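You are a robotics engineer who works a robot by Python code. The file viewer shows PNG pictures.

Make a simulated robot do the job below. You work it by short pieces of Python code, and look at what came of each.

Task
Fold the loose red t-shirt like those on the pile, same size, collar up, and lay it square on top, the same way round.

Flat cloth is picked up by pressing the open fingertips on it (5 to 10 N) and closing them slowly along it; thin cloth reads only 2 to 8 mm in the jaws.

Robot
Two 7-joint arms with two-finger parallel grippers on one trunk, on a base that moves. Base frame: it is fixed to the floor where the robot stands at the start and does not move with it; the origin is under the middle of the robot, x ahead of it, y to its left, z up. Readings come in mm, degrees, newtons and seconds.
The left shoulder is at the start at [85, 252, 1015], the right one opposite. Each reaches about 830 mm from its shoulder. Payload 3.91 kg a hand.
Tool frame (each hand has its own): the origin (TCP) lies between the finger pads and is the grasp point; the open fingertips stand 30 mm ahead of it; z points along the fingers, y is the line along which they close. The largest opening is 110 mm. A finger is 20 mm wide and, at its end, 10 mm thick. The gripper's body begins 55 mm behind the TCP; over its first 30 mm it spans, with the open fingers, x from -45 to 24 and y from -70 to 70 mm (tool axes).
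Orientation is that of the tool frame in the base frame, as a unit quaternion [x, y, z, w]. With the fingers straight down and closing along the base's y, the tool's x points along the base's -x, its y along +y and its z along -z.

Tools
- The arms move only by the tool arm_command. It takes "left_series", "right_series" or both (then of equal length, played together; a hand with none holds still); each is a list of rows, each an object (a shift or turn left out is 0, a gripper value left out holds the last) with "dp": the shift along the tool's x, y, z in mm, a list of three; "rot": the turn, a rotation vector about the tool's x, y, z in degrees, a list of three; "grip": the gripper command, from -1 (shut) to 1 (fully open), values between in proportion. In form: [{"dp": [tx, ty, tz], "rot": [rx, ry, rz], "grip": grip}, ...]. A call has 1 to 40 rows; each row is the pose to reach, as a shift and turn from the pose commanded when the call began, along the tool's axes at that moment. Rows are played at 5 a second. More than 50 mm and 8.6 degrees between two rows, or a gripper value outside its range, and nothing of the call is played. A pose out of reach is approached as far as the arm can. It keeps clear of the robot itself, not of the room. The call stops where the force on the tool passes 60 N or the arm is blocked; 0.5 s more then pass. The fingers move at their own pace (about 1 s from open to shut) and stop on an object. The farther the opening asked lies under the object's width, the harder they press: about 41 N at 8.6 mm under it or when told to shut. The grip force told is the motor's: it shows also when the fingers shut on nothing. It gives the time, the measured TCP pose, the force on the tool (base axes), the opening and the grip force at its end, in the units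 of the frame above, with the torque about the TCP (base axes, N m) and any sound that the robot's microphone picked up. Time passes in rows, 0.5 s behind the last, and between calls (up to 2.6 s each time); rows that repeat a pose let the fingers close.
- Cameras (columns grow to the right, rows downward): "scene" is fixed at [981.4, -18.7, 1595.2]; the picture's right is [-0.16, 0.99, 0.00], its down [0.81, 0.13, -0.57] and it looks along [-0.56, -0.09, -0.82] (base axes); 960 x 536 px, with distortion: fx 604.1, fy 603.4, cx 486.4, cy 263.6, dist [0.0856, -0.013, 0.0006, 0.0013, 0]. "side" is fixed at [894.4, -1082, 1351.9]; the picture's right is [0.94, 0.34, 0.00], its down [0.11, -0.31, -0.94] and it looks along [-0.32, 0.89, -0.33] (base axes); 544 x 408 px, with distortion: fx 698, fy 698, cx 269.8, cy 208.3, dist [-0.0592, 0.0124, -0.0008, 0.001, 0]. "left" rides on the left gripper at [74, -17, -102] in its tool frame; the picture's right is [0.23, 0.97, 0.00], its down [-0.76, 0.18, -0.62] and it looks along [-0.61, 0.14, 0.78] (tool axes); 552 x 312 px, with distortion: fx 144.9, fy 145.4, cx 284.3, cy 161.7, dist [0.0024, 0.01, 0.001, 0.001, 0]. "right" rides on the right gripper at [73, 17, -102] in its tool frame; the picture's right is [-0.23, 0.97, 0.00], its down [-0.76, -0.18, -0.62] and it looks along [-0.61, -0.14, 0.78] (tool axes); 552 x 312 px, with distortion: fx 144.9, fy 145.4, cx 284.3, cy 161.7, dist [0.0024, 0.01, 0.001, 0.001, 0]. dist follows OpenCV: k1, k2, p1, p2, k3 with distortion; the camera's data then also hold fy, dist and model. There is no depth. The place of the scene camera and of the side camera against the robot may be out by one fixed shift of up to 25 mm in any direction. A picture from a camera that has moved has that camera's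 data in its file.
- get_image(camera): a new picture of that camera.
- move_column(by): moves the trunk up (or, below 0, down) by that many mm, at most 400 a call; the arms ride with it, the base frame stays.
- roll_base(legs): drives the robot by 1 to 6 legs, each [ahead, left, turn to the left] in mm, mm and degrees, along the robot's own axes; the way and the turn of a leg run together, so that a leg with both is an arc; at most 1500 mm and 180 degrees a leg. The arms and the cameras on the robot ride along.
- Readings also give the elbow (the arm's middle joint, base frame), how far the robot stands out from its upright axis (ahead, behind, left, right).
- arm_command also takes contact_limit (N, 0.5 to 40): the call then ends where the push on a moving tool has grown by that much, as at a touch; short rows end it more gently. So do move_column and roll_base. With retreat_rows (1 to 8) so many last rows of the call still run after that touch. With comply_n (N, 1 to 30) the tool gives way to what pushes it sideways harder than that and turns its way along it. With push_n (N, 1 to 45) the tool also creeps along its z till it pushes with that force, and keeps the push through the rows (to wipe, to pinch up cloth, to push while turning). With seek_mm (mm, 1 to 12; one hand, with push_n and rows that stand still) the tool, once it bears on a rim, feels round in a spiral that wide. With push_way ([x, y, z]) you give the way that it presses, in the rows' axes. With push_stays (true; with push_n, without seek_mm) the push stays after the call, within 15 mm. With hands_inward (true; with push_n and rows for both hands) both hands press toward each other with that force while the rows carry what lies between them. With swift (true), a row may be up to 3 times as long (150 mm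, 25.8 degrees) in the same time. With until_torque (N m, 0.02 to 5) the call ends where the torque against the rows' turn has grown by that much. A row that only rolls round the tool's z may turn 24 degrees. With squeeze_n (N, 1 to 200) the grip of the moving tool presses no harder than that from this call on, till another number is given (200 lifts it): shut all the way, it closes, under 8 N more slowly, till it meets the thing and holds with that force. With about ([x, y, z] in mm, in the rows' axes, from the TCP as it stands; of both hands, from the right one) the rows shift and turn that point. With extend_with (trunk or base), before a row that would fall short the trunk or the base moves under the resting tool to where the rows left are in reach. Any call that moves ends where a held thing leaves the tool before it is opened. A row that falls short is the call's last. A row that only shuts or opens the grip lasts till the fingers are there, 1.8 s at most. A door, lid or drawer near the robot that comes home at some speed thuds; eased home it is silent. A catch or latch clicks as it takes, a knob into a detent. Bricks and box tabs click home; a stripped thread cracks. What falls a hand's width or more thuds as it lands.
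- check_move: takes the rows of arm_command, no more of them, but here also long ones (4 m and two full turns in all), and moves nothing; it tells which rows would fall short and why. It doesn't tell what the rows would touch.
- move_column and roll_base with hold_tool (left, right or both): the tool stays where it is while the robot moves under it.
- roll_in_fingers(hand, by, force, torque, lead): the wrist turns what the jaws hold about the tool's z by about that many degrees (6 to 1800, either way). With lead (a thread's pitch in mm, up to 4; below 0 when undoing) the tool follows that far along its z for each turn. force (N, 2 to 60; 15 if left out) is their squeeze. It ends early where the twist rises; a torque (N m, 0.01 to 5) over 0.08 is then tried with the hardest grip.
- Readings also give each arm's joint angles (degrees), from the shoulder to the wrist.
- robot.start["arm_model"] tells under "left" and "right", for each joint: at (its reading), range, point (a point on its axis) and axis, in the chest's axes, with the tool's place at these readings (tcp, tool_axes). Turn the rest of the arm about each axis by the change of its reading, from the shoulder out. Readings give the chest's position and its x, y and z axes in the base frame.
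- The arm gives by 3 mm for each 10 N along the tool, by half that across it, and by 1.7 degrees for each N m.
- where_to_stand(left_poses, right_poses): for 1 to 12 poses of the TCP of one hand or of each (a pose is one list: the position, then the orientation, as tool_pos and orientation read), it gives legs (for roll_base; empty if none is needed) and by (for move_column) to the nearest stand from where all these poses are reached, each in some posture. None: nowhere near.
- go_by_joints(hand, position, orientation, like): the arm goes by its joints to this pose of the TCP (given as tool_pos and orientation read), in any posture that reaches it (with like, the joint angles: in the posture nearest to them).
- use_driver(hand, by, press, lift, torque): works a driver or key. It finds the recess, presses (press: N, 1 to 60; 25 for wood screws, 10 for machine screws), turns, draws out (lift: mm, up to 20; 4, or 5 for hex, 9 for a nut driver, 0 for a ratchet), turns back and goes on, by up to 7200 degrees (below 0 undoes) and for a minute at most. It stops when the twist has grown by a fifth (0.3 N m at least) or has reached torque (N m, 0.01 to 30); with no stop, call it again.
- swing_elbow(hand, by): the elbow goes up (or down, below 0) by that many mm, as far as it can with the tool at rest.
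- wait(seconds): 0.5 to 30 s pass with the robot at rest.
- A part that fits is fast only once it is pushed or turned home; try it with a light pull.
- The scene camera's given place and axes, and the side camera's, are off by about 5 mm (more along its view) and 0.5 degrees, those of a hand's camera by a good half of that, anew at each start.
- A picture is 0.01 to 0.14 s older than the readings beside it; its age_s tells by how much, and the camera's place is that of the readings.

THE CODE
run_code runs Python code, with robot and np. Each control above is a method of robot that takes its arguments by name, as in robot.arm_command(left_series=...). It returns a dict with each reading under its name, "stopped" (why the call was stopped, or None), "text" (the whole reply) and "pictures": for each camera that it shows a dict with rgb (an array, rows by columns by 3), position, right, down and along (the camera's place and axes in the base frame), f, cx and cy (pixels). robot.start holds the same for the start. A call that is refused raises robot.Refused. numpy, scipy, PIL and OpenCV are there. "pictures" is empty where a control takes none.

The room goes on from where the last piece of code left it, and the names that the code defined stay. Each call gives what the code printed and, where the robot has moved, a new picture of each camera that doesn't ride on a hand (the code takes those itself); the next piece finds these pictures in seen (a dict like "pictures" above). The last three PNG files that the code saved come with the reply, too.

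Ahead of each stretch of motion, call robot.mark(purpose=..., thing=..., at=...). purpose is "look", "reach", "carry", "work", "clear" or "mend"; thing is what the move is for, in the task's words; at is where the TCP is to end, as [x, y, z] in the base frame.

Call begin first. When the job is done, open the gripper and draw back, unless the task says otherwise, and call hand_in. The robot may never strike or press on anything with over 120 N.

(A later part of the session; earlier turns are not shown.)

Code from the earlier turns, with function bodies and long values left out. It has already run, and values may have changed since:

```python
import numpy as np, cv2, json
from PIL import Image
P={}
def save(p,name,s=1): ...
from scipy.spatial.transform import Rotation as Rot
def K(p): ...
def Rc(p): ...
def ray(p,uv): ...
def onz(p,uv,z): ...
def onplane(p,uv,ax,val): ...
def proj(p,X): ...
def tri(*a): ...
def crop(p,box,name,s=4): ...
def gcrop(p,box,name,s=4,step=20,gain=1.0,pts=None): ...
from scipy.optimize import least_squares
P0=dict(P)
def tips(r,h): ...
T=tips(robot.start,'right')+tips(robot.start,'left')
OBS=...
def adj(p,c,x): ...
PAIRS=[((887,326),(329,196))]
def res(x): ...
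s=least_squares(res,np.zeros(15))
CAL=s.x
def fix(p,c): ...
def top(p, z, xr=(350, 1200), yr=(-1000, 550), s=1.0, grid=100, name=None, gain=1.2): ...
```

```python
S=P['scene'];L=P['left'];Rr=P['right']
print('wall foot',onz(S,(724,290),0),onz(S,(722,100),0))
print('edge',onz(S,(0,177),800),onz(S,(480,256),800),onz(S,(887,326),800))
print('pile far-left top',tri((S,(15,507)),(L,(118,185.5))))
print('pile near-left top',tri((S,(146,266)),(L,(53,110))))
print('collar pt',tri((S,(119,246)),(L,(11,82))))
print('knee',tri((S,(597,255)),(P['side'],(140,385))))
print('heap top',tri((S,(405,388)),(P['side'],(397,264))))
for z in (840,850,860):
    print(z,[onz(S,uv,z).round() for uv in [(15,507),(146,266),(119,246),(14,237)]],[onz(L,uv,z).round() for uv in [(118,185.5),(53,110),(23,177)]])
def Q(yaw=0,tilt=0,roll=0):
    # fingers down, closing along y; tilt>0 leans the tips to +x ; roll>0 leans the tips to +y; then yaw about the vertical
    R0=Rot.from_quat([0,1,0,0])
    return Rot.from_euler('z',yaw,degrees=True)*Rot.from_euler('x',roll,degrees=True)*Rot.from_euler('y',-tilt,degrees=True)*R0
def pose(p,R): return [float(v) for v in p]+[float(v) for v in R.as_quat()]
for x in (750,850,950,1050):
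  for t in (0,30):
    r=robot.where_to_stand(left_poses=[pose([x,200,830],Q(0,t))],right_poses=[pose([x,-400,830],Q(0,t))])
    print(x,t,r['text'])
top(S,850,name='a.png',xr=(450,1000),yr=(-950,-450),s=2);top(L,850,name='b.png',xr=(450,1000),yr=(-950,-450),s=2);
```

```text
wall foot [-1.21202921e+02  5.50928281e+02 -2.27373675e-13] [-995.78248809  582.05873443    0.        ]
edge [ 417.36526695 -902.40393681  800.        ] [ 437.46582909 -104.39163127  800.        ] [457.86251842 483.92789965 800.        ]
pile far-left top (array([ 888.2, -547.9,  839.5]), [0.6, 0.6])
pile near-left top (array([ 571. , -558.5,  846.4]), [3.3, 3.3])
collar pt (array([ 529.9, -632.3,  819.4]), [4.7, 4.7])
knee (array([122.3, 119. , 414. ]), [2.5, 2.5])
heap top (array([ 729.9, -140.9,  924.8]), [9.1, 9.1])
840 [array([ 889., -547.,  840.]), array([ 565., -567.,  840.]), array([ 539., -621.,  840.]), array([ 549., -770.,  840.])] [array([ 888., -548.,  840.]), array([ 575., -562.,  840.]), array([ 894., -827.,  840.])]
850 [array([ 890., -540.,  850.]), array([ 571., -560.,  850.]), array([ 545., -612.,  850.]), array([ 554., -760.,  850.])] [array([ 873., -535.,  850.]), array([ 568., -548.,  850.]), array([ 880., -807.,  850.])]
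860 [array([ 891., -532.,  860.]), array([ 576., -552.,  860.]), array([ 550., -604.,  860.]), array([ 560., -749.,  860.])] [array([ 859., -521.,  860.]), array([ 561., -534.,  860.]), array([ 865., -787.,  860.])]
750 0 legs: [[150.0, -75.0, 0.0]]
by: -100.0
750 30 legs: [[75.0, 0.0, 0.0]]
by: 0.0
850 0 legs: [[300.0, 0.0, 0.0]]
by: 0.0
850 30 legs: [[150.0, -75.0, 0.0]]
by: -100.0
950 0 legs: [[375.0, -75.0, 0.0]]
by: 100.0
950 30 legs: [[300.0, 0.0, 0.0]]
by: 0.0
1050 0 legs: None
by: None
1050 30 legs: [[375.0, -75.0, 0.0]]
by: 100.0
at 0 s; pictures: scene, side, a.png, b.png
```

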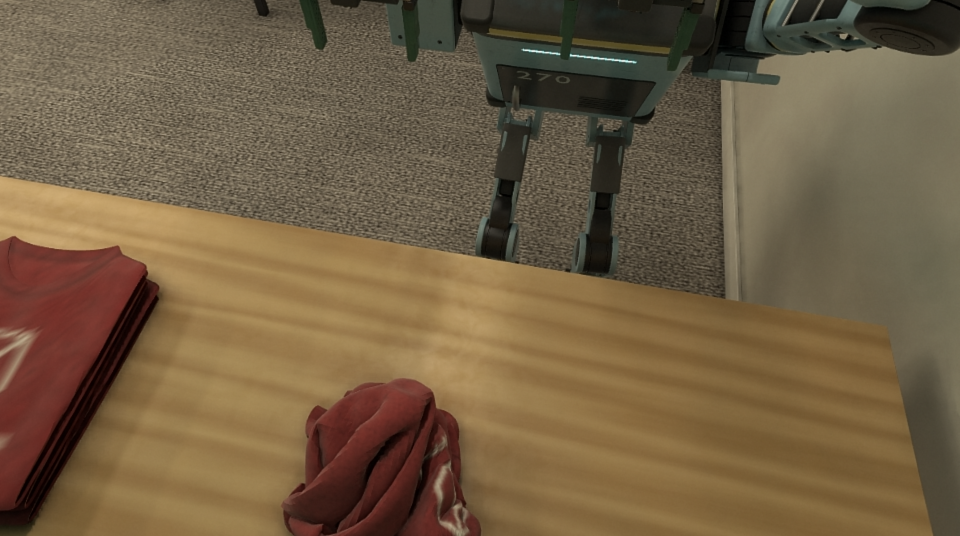

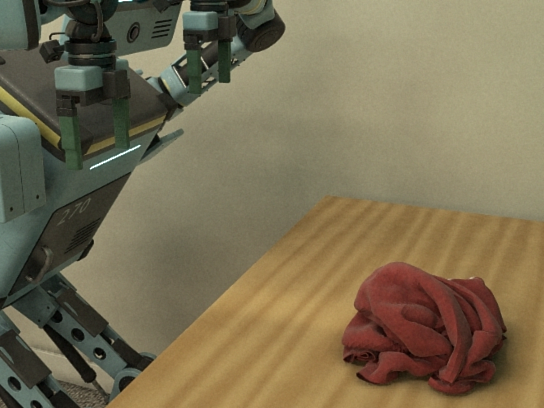

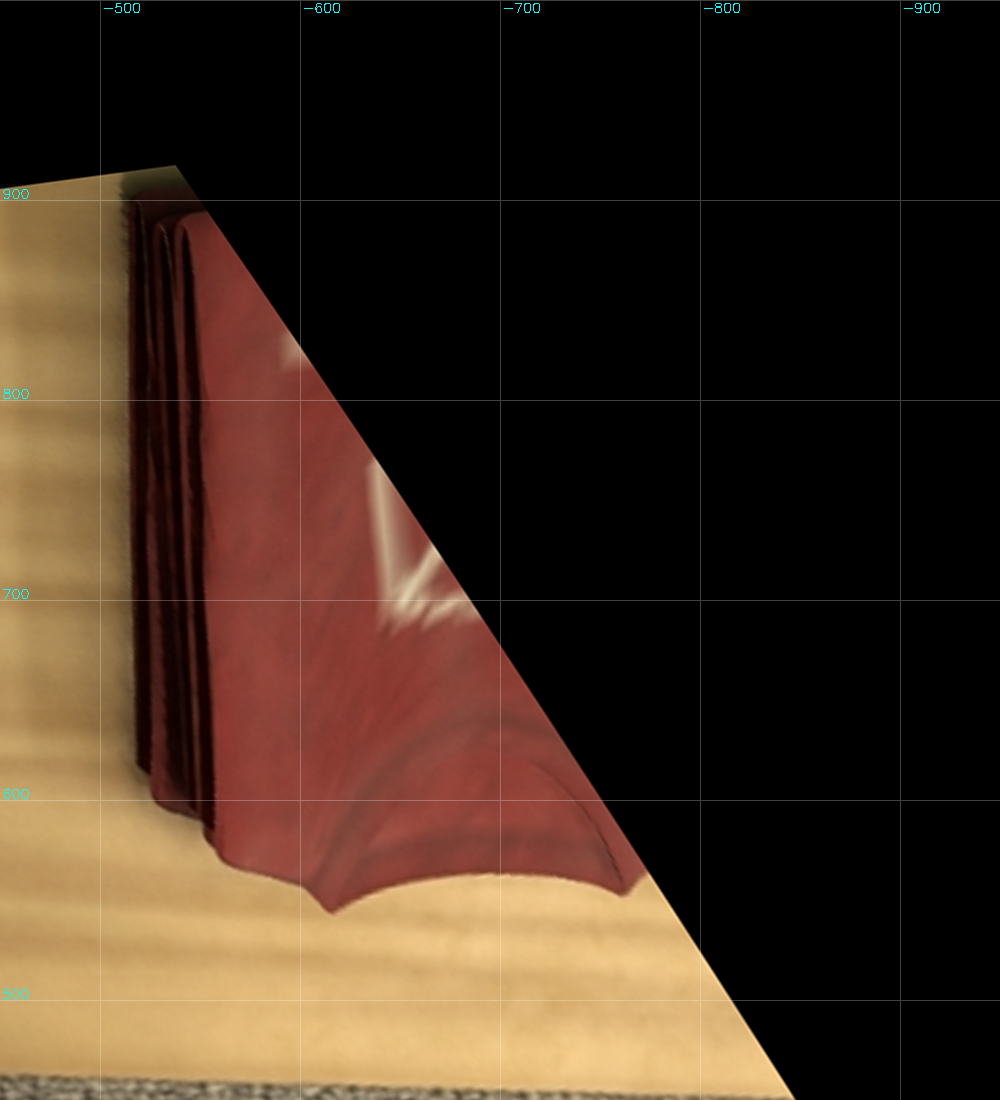

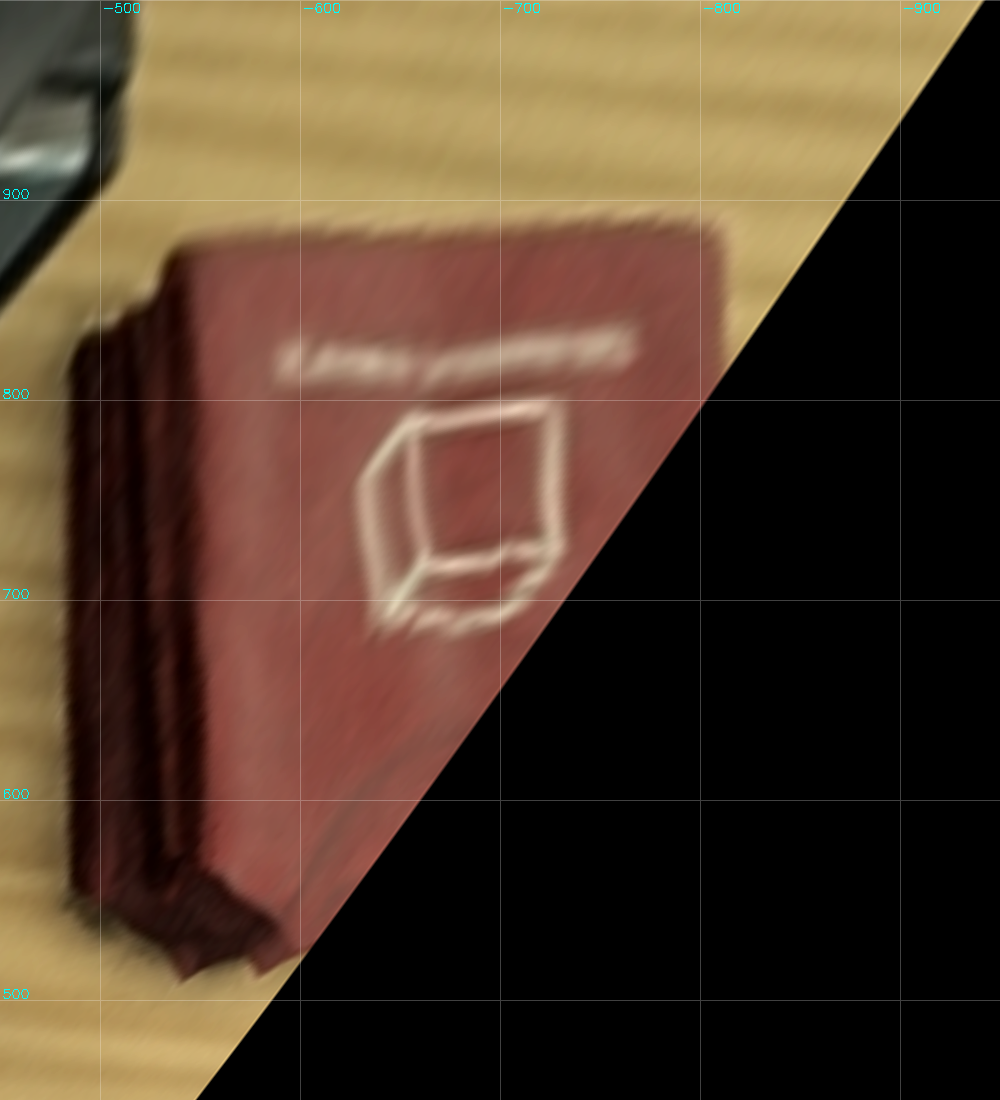

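```python
from scipy.interpolate import PchipInterpolator
from scipy.spatial.transform import Slerp
ST=dict(robot.start); TZ=800.
def upd(r):
    for k,v in r.items():
        if k not in('pictures','text'): ST[k]=v
    return r
def cur(h): return np.array(ST[h+'_tool_pos'],float),Rot.from_quat(ST[h+'_orientation'])
def show(r=None):
    for h in('left','right'):
        p,R=cur(h);print(h,p,'z',R.apply([0,0,1]).round(2),'y',R.apply([0,1,0]).round(2),'F',ST[h+'_wrist_force'],'gap',ST[h+'_finger_gap'],ST[h+'_grasp_force'],'q',ST[h+'_joint angles'],'elb',ST[h+'_elbow'])
    print('base',ST['robot x, y, heading'],'chest',ST['chest position'],ST['chest axes'][0],'trunk',ST['trunk travel left (down, up)'],'t',ST['clock'],'stopped',ST['stopped'])
    if r is not None:
        for l in r['text'].split('\n'):
            if not any(l.startswith(k) for k in('left_','right_','clock','trunk travel','robot x','stands out','chest ')): print('  >',l)
GR={'left':1.,'right':1.}
def g_of(mm): return float(np.clip(mm/55-1,-1,1))
def plan(left=None,right=None,v=42,w=7.5,ease=True,hold=0,start=None):
    # waypoints: (pos or None, Rot or None, grip or None); equal count for both hands
    W={h:x for h,x in(('left',left),('right',right)) if x}
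    n=len(next(iter(W.values())));D={}
    for h,ws in W.items():
        p,R=cur(h) if not start or h not in start else start[h];ps=[p];Rs=[R];gs=[GR[h]]
        for x in ws:
            x=list(x)+[None]*(3-len(x))
            ps.append(ps[-1] if x[0] is None else np.array(x[0],float));Rs.append(Rs[-1] if x[1] is None else x[1]);gs.append(gs[-1] if x[2] is None else x[2])
        D[h]=(np.array(ps),Rot.concatenate(Rs),np.array(gs))
    vs=np.broadcast_to(v,n)
    dt=[max([1.]+[max(np.linalg.norm(D[h][0][i+1]-D[h][0][i])/vs[i],np.degrees((D[h][1][i].inv()*D[h][1][i+1]).magnitude())/w) for h in D]) for i in range(n)]
    T=np.r_[0,np.cumsum(dt)];N=int(np.ceil(T[-1]))+(2 if ease and T[-1]>2 else 0)
    while True:
        sp=np.ones(N)
        if ease and N>=4: sp[0]=sp[-1]=.35;sp[1]=sp[-2]=.75
        t=np.cumsum(sp);t=np.minimum(t/t[-1]*T[-1],T[-1]);out={};ok=True
        for h,(ps,Rs,gs) in D.items():
            pp=PchipInterpolator(T,ps)(t);RR=Slerp(T,Rs)(t);gg=np.interp(t,T,gs)
            d=np.linalg.norm(np.diff(np.r_[ps[:1],pp],axis=0),axis=1);a=np.degrees((Rot.concatenate([Rs[0],RR])[:-1].inv()*RR).magnitude())
            if d.max()>(49 if max(vs)<=49 else 148) or a.max()>(8.4 if w<=8.4 else 25): ok=False
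            out[h]=[(pp[i],RR[i],float(gg[i])) for i in range(N)]+[(pp[-1],RR[-1],float(gg[-1]))]*hold
        if ok: return out
        N+=1
def rows(seq,base):
    p0,R0=base
    return [dict(dp=[float(v) for v in R0.inv().apply(p-p0)],rot=[float(v) for v in (R0.inv()*R).as_rotvec(degrees=True)],grip=float(np.clip(g,-1,1))) for p,R,g in seq]
def chk(pl):
    n=len(next(iter(pl.values())));idx=np.unique(np.linspace(0,n-1,min(n,40)).round().astype(int))
    r=robot.check_move(**{h+'_series':rows([s[i] for i in idx],cur(h)) for h,s in pl.items()});print(n,'rows:',r['text'][:900]);return r
def run(pl,quiet=False,**kw):
    n=len(next(iter(pl.values())));k=-(-n//40);b={h:cur(h) for h in pl};cuts=np.linspace(0,n,k+1).round().astype(int)
    for a,e in zip(cuts[:-1],cuts[1:]):
        r=upd(robot.arm_command(**{h+'_series':rows(s[a:e],b[h]) for h,s in pl.items()},**kw))
        for h,s in pl.items(): b[h]=cur(h);GR[h]=s[e-1][2]
        if r['stopped']: break
    if not quiet or r['stopped']: show(r)
    return r
def go(left=None,right=None,v=42,w=7.5,hold=0,ease=True,quiet=False,**kw): return run(plan(left,right,v,w,ease,hold),quiet,**kw)
def pic(c):
    p=fix(robot.get_image(camera=c)['pictures'][c],c);P[c]=p;return p
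def pics():
    for c in('scene','side','left','right'):pic(c)
def mark(purpose,thing,at): robot.mark(purpose=purpose,thing=thing,at=[float(v) for v in at])
mark('reach','loose red t-shirt',[560,-390,1104])
r=upd(robot.roll_base(legs=[[220,-120,0]]));show(r)
pics();save(P['left'],'l.png',2);save(P['right'],'r.png',2)
```

```text
left [ 581.7  -77.6 1158.5] z [ 0.  0. -1.] y [0. 1. 0.] F [0.0, -0.1, -0.1] gap 110.0 0.1 q [162.4, 17.1, -73.3, 94.0, 130.5, -111.1, 89.9] elb [559.9, 202.0, 1220.0]
right [ 557.3 -391.3 1104. ] z [-0.01 -0.01 -1.  ] y [ 0.    1.   -0.01] F [0.1, 0.0, -0.2] gap 110.0 0.1 q [32.5, 132.8, 39.9, 119.1, 143.8, -93.6, 47.7] elb [338.9, -602.9, 1253.8]
base [218.8, -119.7, 0.3] chest [289.7, -120.2, 1026.2] [0.8195, 0.0001, -0.573] trunk [-275.0, 240.0] t 2.2 stopped None
at 2 s; pictures: scene, side, l.png, r.png
```

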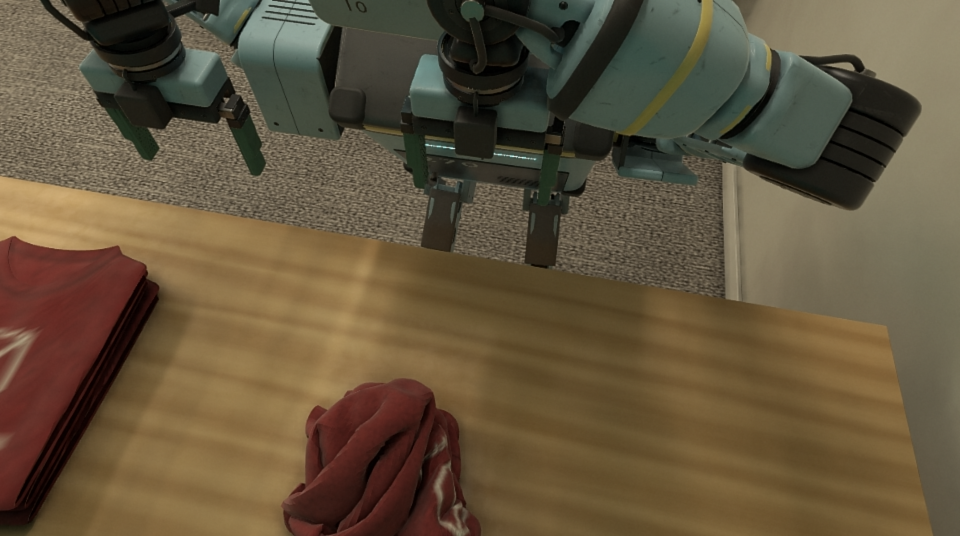

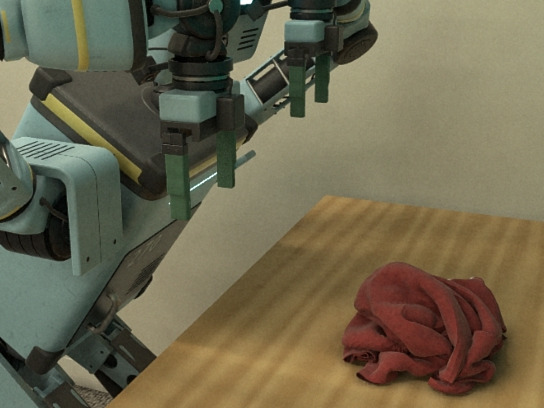

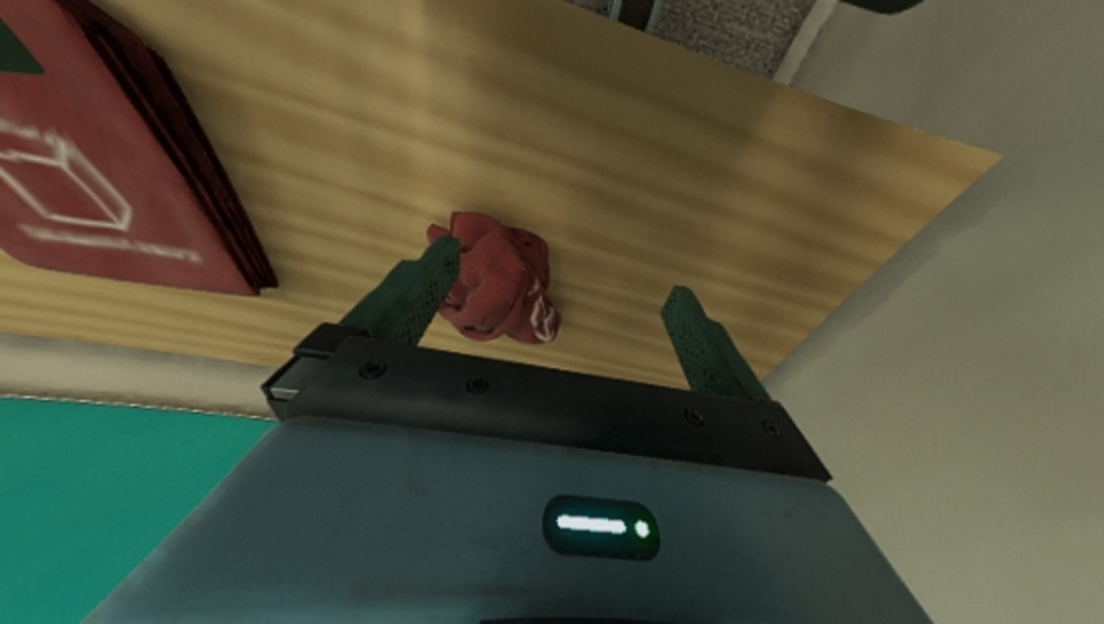

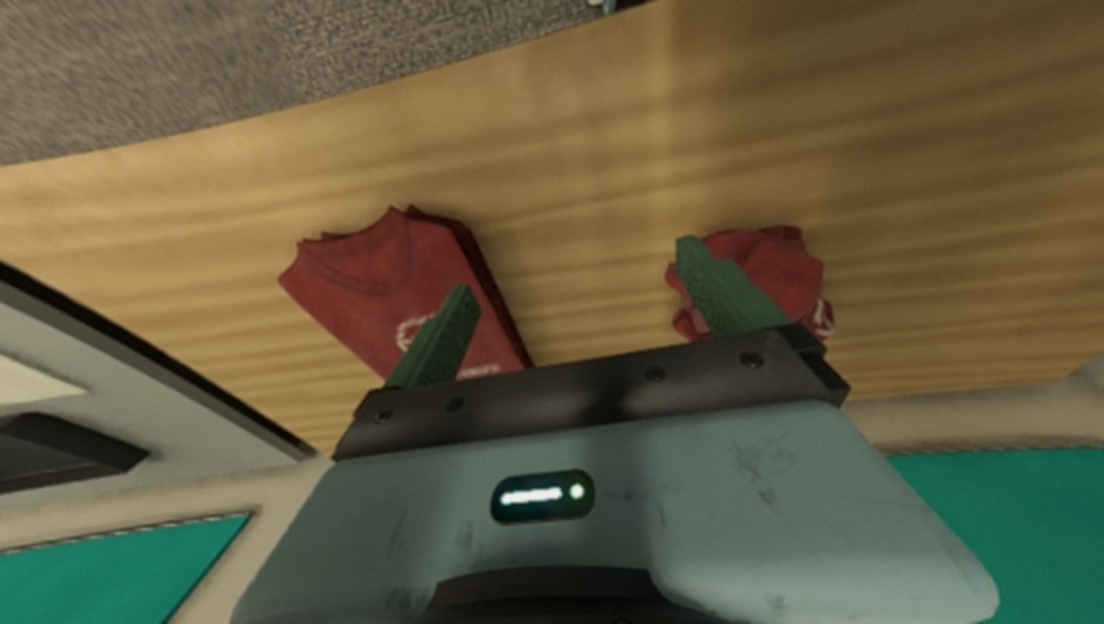

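```python
T=tips(ST,'right')+tips(ST,'left')
print(proj(P['scene'],T),proj(P['side'],T))
gcrop(P['scene'],(120,120,580,220),'a.png',4,gain=1.6,pts=proj(P['scene'],T))
gcrop(P['side'],(150,80,350,240),'b.png',6,gain=1.6,pts=proj(P['side'],T))
print(tri((P['scene'],(283,507)),(P['side'],(452,382))),tri((P['scene'],(318,405)),(P['side'],(357,374))),tri((P['scene'],(317,425)),(P['side'],(402,310))))
print(tri((P['scene'],(370,415)),(P['side'],(420,283))))
G=Q(-40,0)
pl=plan(left=[([730,-155,1010],G,.3),([745,-160,905]),([740,-155,1050]),([700,-120,1300],Q(-40,50)),([680,-120,1560],Q(-40,90))]);chk(pl);
```

```text
[[152.67762875 155.91793718]
 [258.78358086 171.67889246]
 [421.97744918 177.50818766]
 [542.30678401 193.52478279]] [[181.08050316 218.18265025]
 [226.858676   187.3861834 ]
 [296.85386441 114.31775078]
 [321.15161554  99.76632441]]
(array([ 842.2, -265.7,  821.7]), [1.9, 1.9]) (array([ 716.2, -270.8,  809.9]), [0.0, 0.0]) (array([ 766.4, -234.6,  896.9]), [2.0, 2.0])
(array([ 766.3, -173.4,  915.8]), [11.7, 11.7])
Traceback (most recent call last):
  File "code7", line 9, in <module>
    pl=plan(left=[([730,-155,1010],G,.3),([745,-160,905]),([740,-155,1050]),([700,-120,1300],Q(-40,50)),([680,-120,1560],Q(-40,90))]);chk(pl);
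  File "code6", line 28, in plan
    D[h]=(np.array(ps),Rot.concatenate(Rs),np.array(gs))
          ~~~~~~~~^^^^
ValueError: setting an array element with a sequence. The requested array has an inhomogeneous shape after 1 dimensions. The detected shape was (6,) + inhomogeneous part.
at 2 s; pictures: a.png, b.png
```

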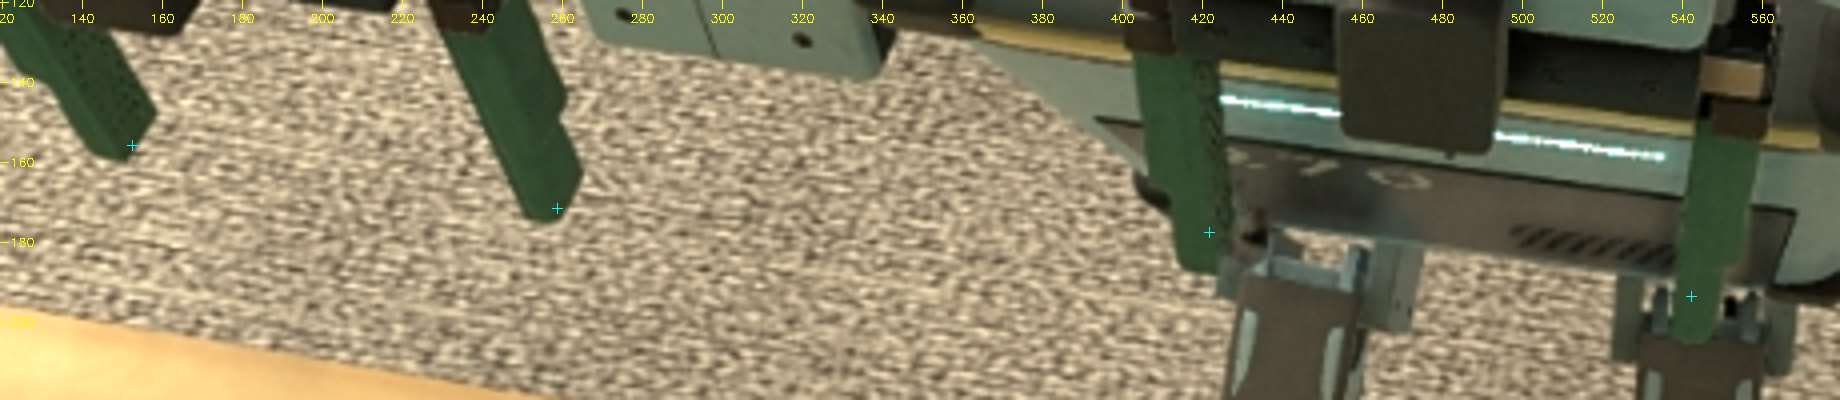

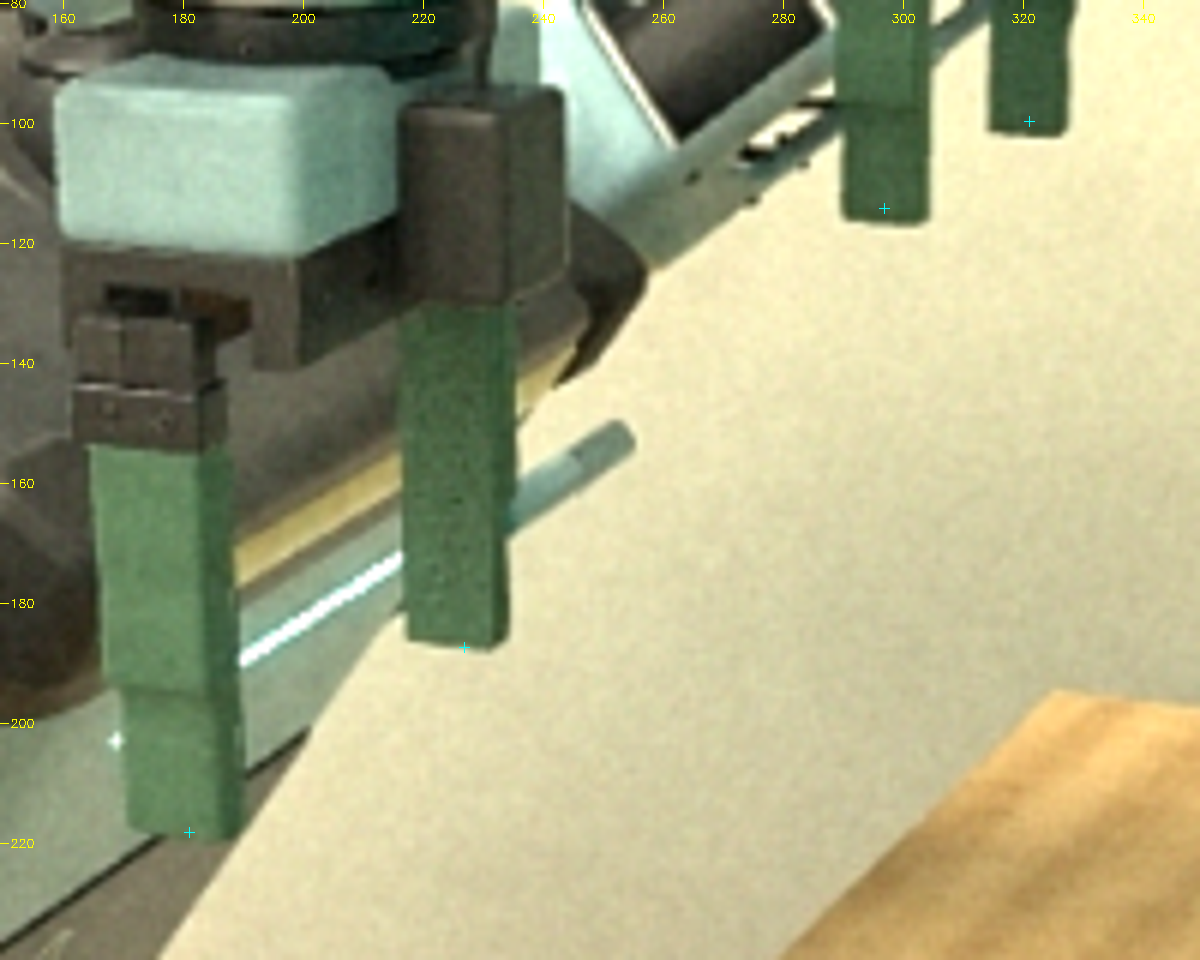

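```python
_plan=plan
def plan(left=None,right=None,*a,**k):
    f=lambda ws: None if ws is None else [x if isinstance(x,tuple) else (x,) for x in ws]
    return _plan(f(left),f(right),*a,**k)
for yaw in(-40,-20):
  G=Q(yaw,0)
  pl=plan(left=[([730,-155,1010],G,.3),([745,-160,905]),([740,-155,1050]),([700,-120,1300],Q(-40,50)),([680,-120,1560],Q(-40,90))]);chk(pl);
```

```text
29 rows: left hand would fall short: row 23, 24, 25, 26, 27, 28, 29 (row 23: the arm would meet the robot's body; short by 18.0 mm and 3.0 degrees; another posture of the arm reaches the last pose; with extend_with the robot looks for a place from which the rows are in reach)
29 rows: left hand would fall short: row 23, 24, 25, 26, 27, 28, 29 (row 23: the arm would meet the robot's body; short by 11.0 mm and 2.0 degrees; another posture of the arm reaches the last pose; with extend_with the robot looks for a place from which the rows are in reach)
at 2 s; pictures: scene, side
```

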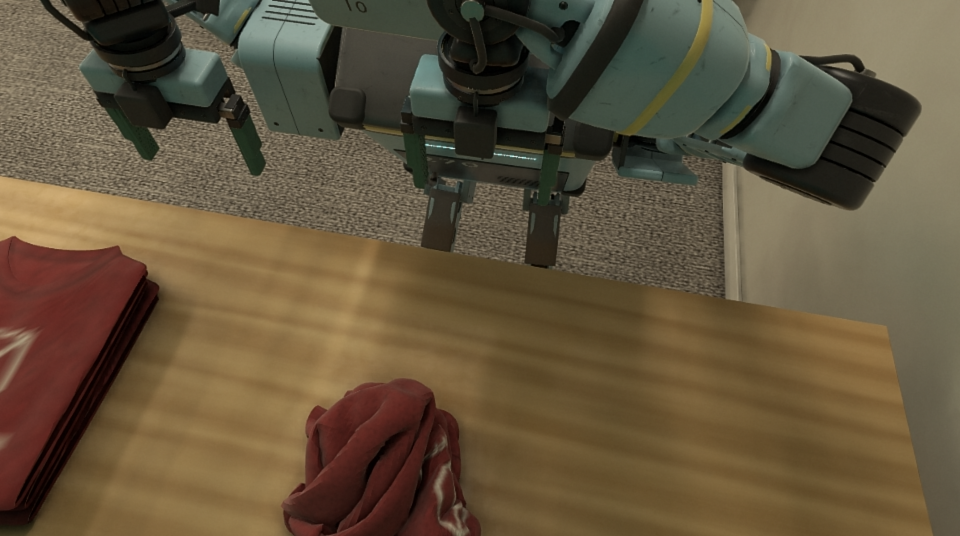

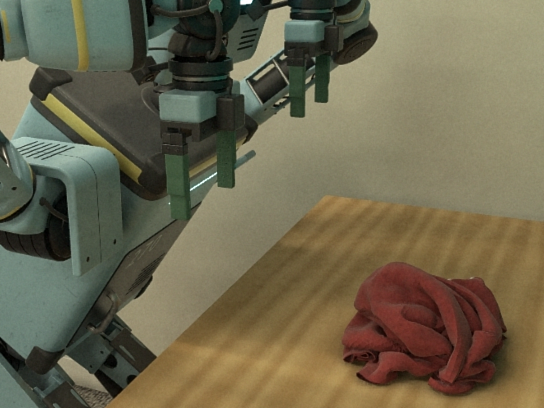

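```python
G=Q(-40,0)
mark('reach','loose red t-shirt',[745,-160,905])
go(left=[([735,-155,1000],G,.25),[745,-160,905]],v=[42,25],quiet=True)
pic('left');save(P['left'],'l.png',2)
r=go(left=[(None,None,-1)],hold=4)
for yaw,p in((-40,[720,-60,1330]),(-30,[740,-40,1330])):
    chk(plan(left=[([745,-150,1050]),(p,Q(yaw,80))]))
```

```text
left [ 744.3 -160.3  905.3] z [ 0.  0. -1.] y [0.64 0.76 0.  ] F [0.0, -0.1, 0.2] gap 5.1 41.1 q [133.0, 4.3, -86.7, 79.0, 97.0, -95.4, 35.1] elb [637.1, 127.0, 1063.0]
right [ 557.1 -391.3 1104.3] z [-0.01 -0.01 -1.  ] y [ 0.    1.   -0.01] F [0.2, -0.3, 0.1] gap 110.0 0.1 q [32.5, 132.8, 39.9, 119.0, 143.9, -93.6, 47.7] elb [338.9, -602.9, 1253.8]
base [219.2, -119.9, 0.3] chest [289.7, -120.2, 1026.0] [0.8197, 0.0, -0.5728] trunk [-275.0, 240.0] t 7.6 stopped None
  > left joints allow a turn about the tool's z of: [200.0, -140.0]
17 rows: every row is in reach
17 rows: every row is in reach
at 8 s; pictures: scene, side, l.png
```

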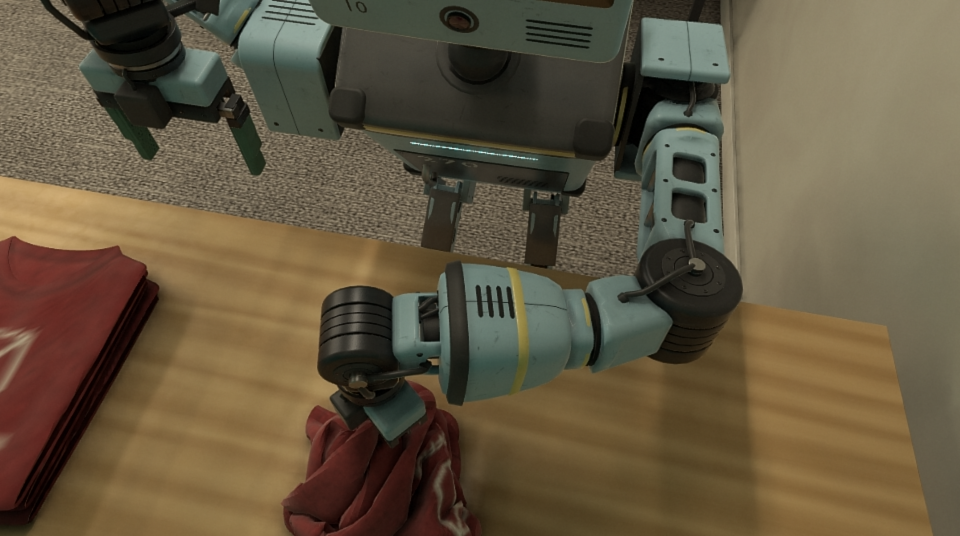

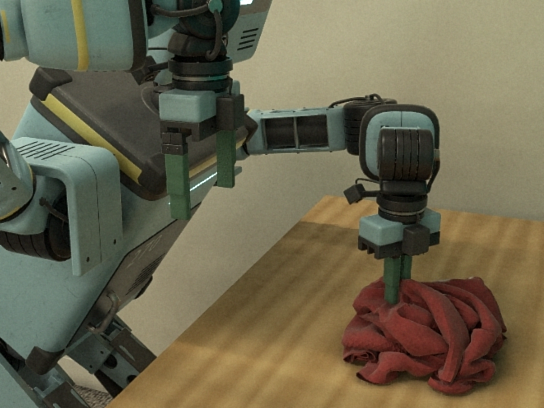

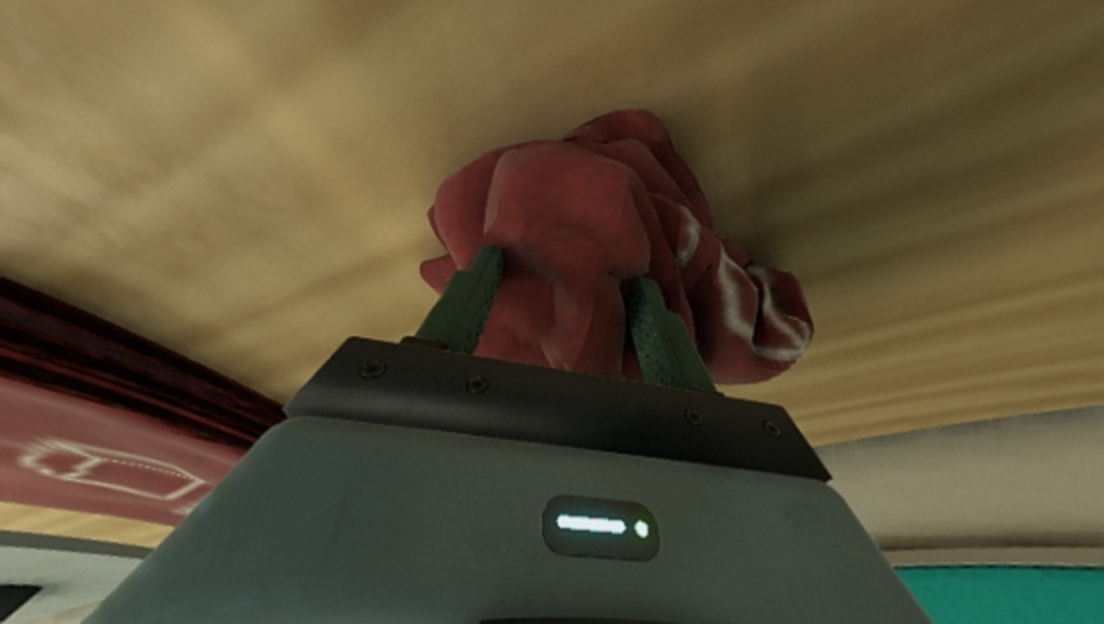

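```python
mark('work','loose red t-shirt',[700,-60,1560])
go(left=[[740,-150,1050],([700,-60,1330],Q(-40,80))],quiet=True)
r=upd(robot.move_column(by=230));show(r)
pics();save(P['left'],'l.png',2);save(P['right'],'r.png',2)
```

```text
left [ 705.5  -60.4 1557.9] z [ 0.75 -0.63 -0.18] y [ 0.64  0.77 -0.  ] F [4.3, -1.2, 1.4] gap 5.1 40.9 q [112.7, 22.7, -40.3, 94.8, 64.3, -75.2, 30.1] elb [534.9, 242.2, 1344.0]
right [ 559.4 -391.3 1333.1] z [-0.01 -0.   -1.  ] y [-0.  1. -0.] F [-0.2, 0.1, -0.2] gap 110.0 0.0 q [-0.4, 141.7, 34.5, 108.1, 143.0, -87.8, 37.9] elb [304.9, -565.1, 1513.8]
base [219.3, -119.9, 0.3] chest [215.0, -120.4, 1254.4] [0.9857, 0.0001, -0.1686] trunk [-505.0, 10.0] t 15.2 stopped None
at 18 s; pictures: scene, side, l.png, r.png
```

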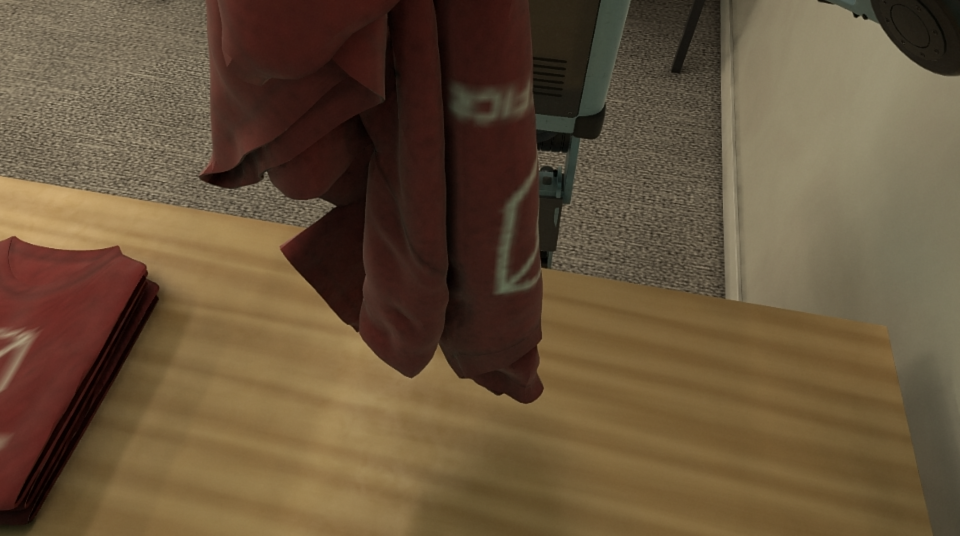

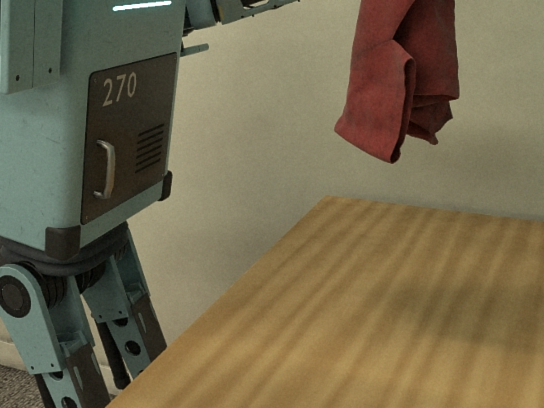

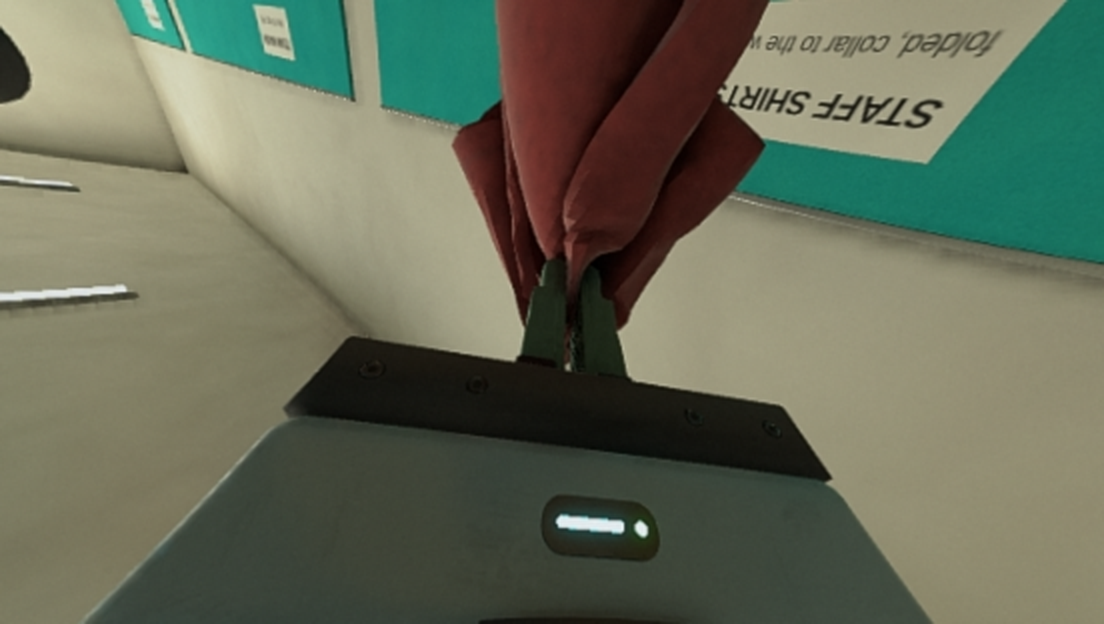

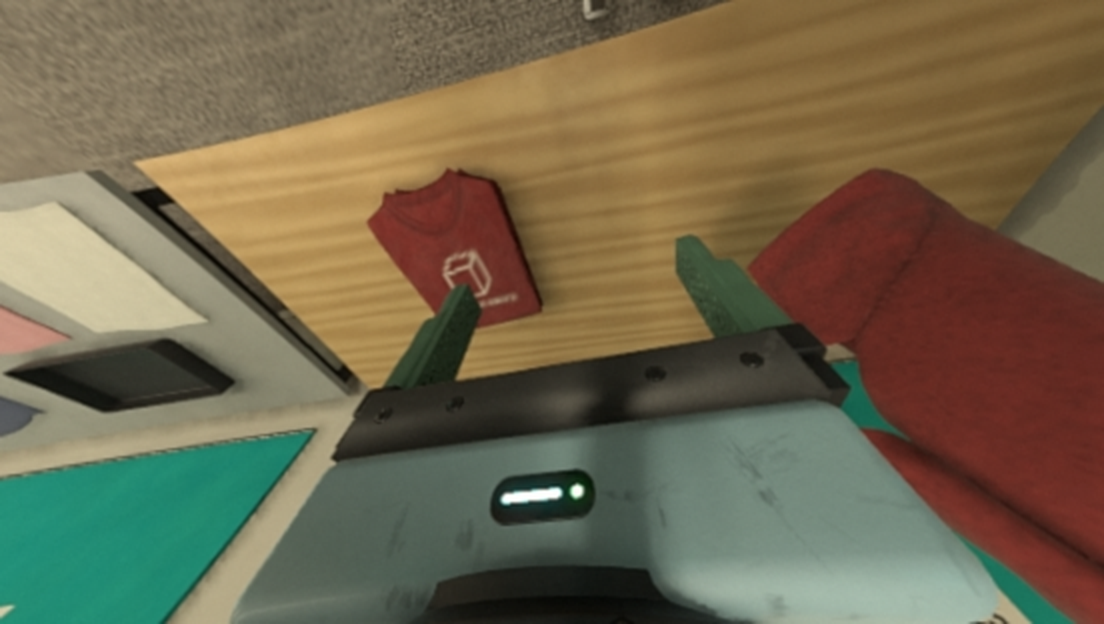

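```python
pics()
gcrop(P['scene'],(180,0,580,420),'a.png',3,gain=2.0)
gcrop(P['side'],(310,0,490,180),'b.png',6,gain=1.8)
gcrop(P['right'],(350,60,552,312),'c.png',4,gain=1.6)
```

```text
at 18 s; pictures: a.png, b.png, c.png
```

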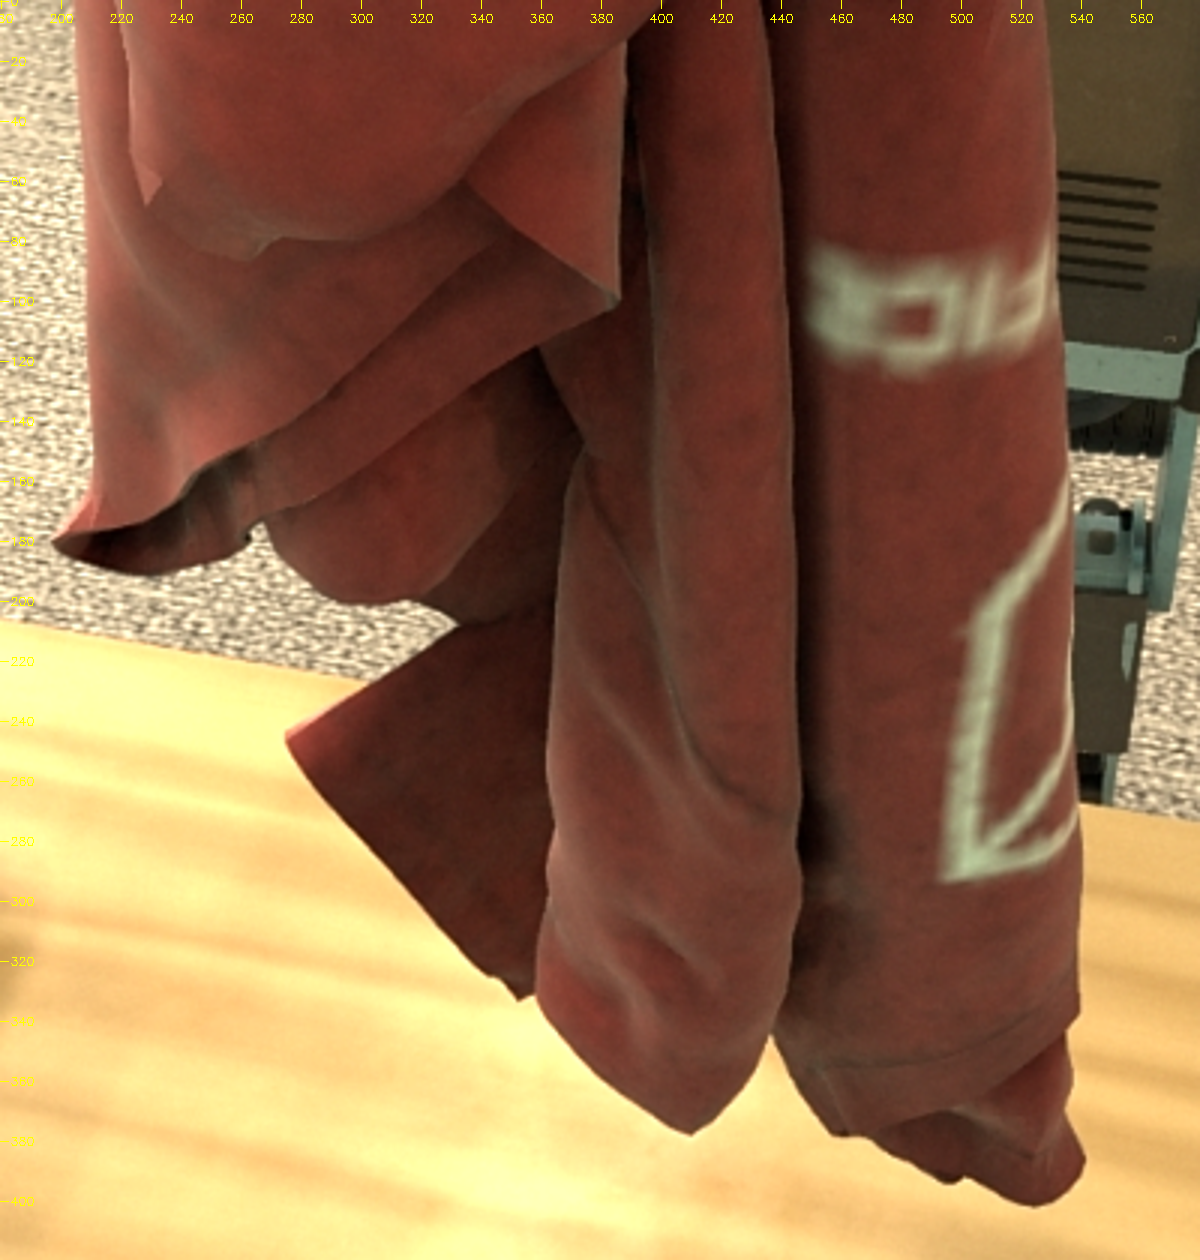

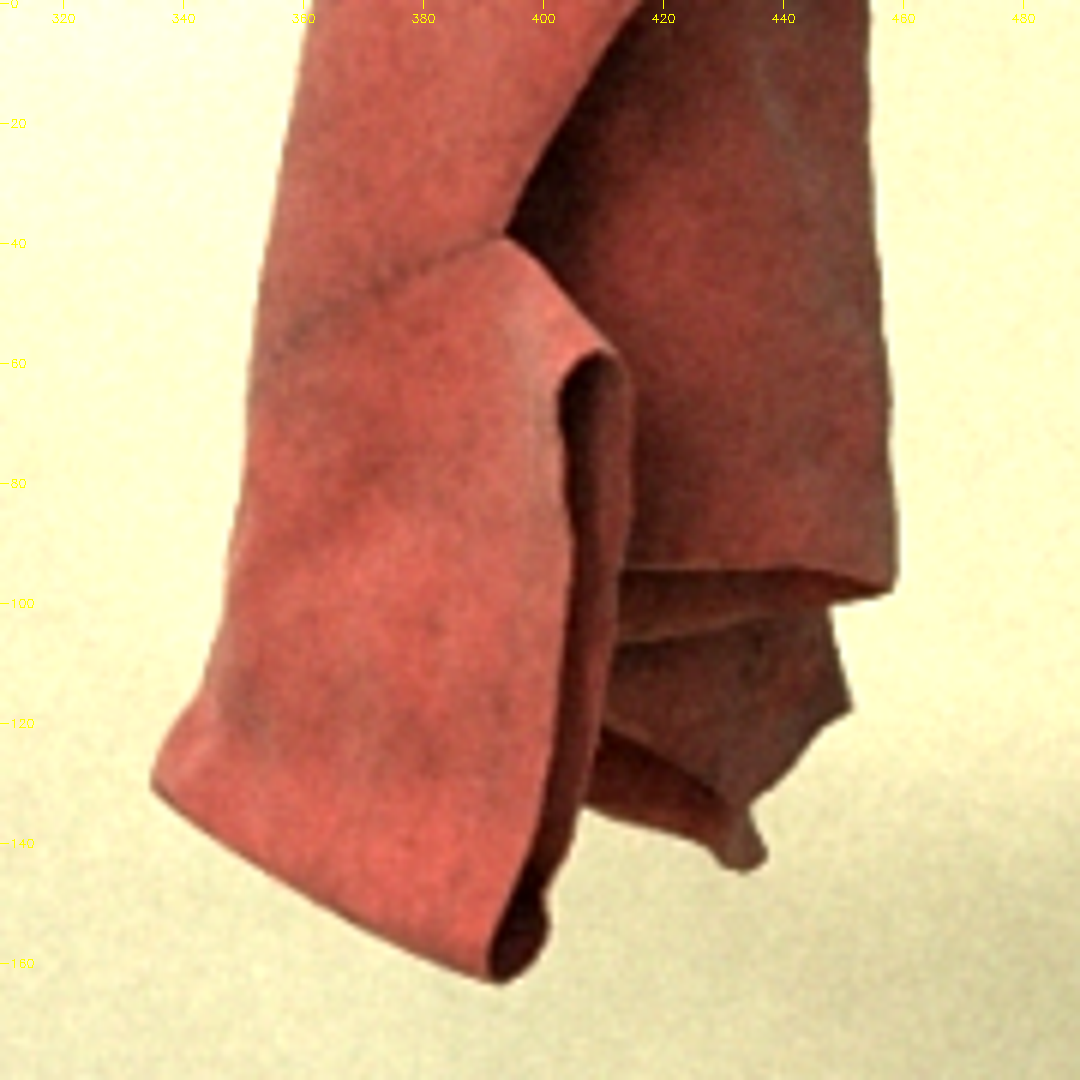

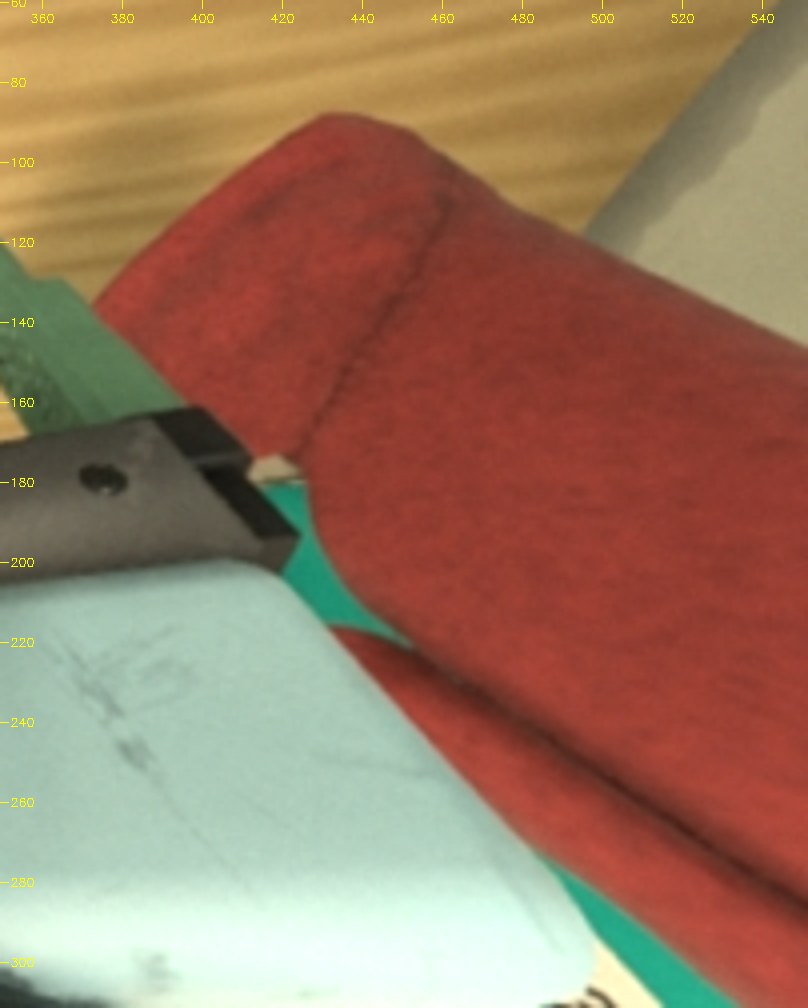

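```python
S,D,Rr=P['scene'],P['side'],P['right']
A={'a':(198,181),'b':(385,100),'c':(276,246),'d':(410,377),'e':(540,340),'f':(525,400),'g':(352,332),'h':(262,178),'i':(228,67)}
B={'tip':(394,163),'arm':(409,58),'fold':(335,130),'pit':(393,38),'s2':(458,97),'col':(451,118),'low':(435,144),'k':(400,148)}
for a in A:
    for b in B:
        X,e=tri((S,A[a]),(D,B[b]))
        if e[0]<6: print(a,b,X,e,proj(Rr,X).round())
```

```text
a pit [ 730.3 -250.  1253.8] [5.3, 5.3] [[378. 190.]]
c arm [ 746.3 -198.3 1221.9] [0.6, 0.6] [[396. 180.]]
d s2 [ 800.9  -92.8 1159.1] [2.2, 2.2] [[423. 171.]]
d col [ 792.1  -98.  1131.4] [0.3, 0.3] [[413. 161.]]
d low [ 775.2 -105.5 1094.2] [1.0, 1.0] [[403. 149.]]
e tip [6.9590e+02 9.0000e-01 1.0342e+03] [4.4, 4.4] [[442. 104.]]
e k [7.0610e+02 4.0000e-01 1.0586e+03] [2.1, 2.1] [[449. 111.]]
f s2 [ 795.1   -6.7 1143.5] [4.6, 4.6] [[460. 159.]]
f col [ 785.1   -6.4 1112. ] [2.0, 2.0] [[450. 149.]]
f low [ 765.9   -6.2 1069.2] [3.7, 3.7] [[439. 134.]]
g tip [ 732.7 -171.9 1078.8] [2.6, 2.6] [[377. 138.]]
g k [ 740.  -166.1 1097.8] [4.3, 4.3] [[382. 143.]]
at 18 s; pictures: none, as the robot has not moved
```

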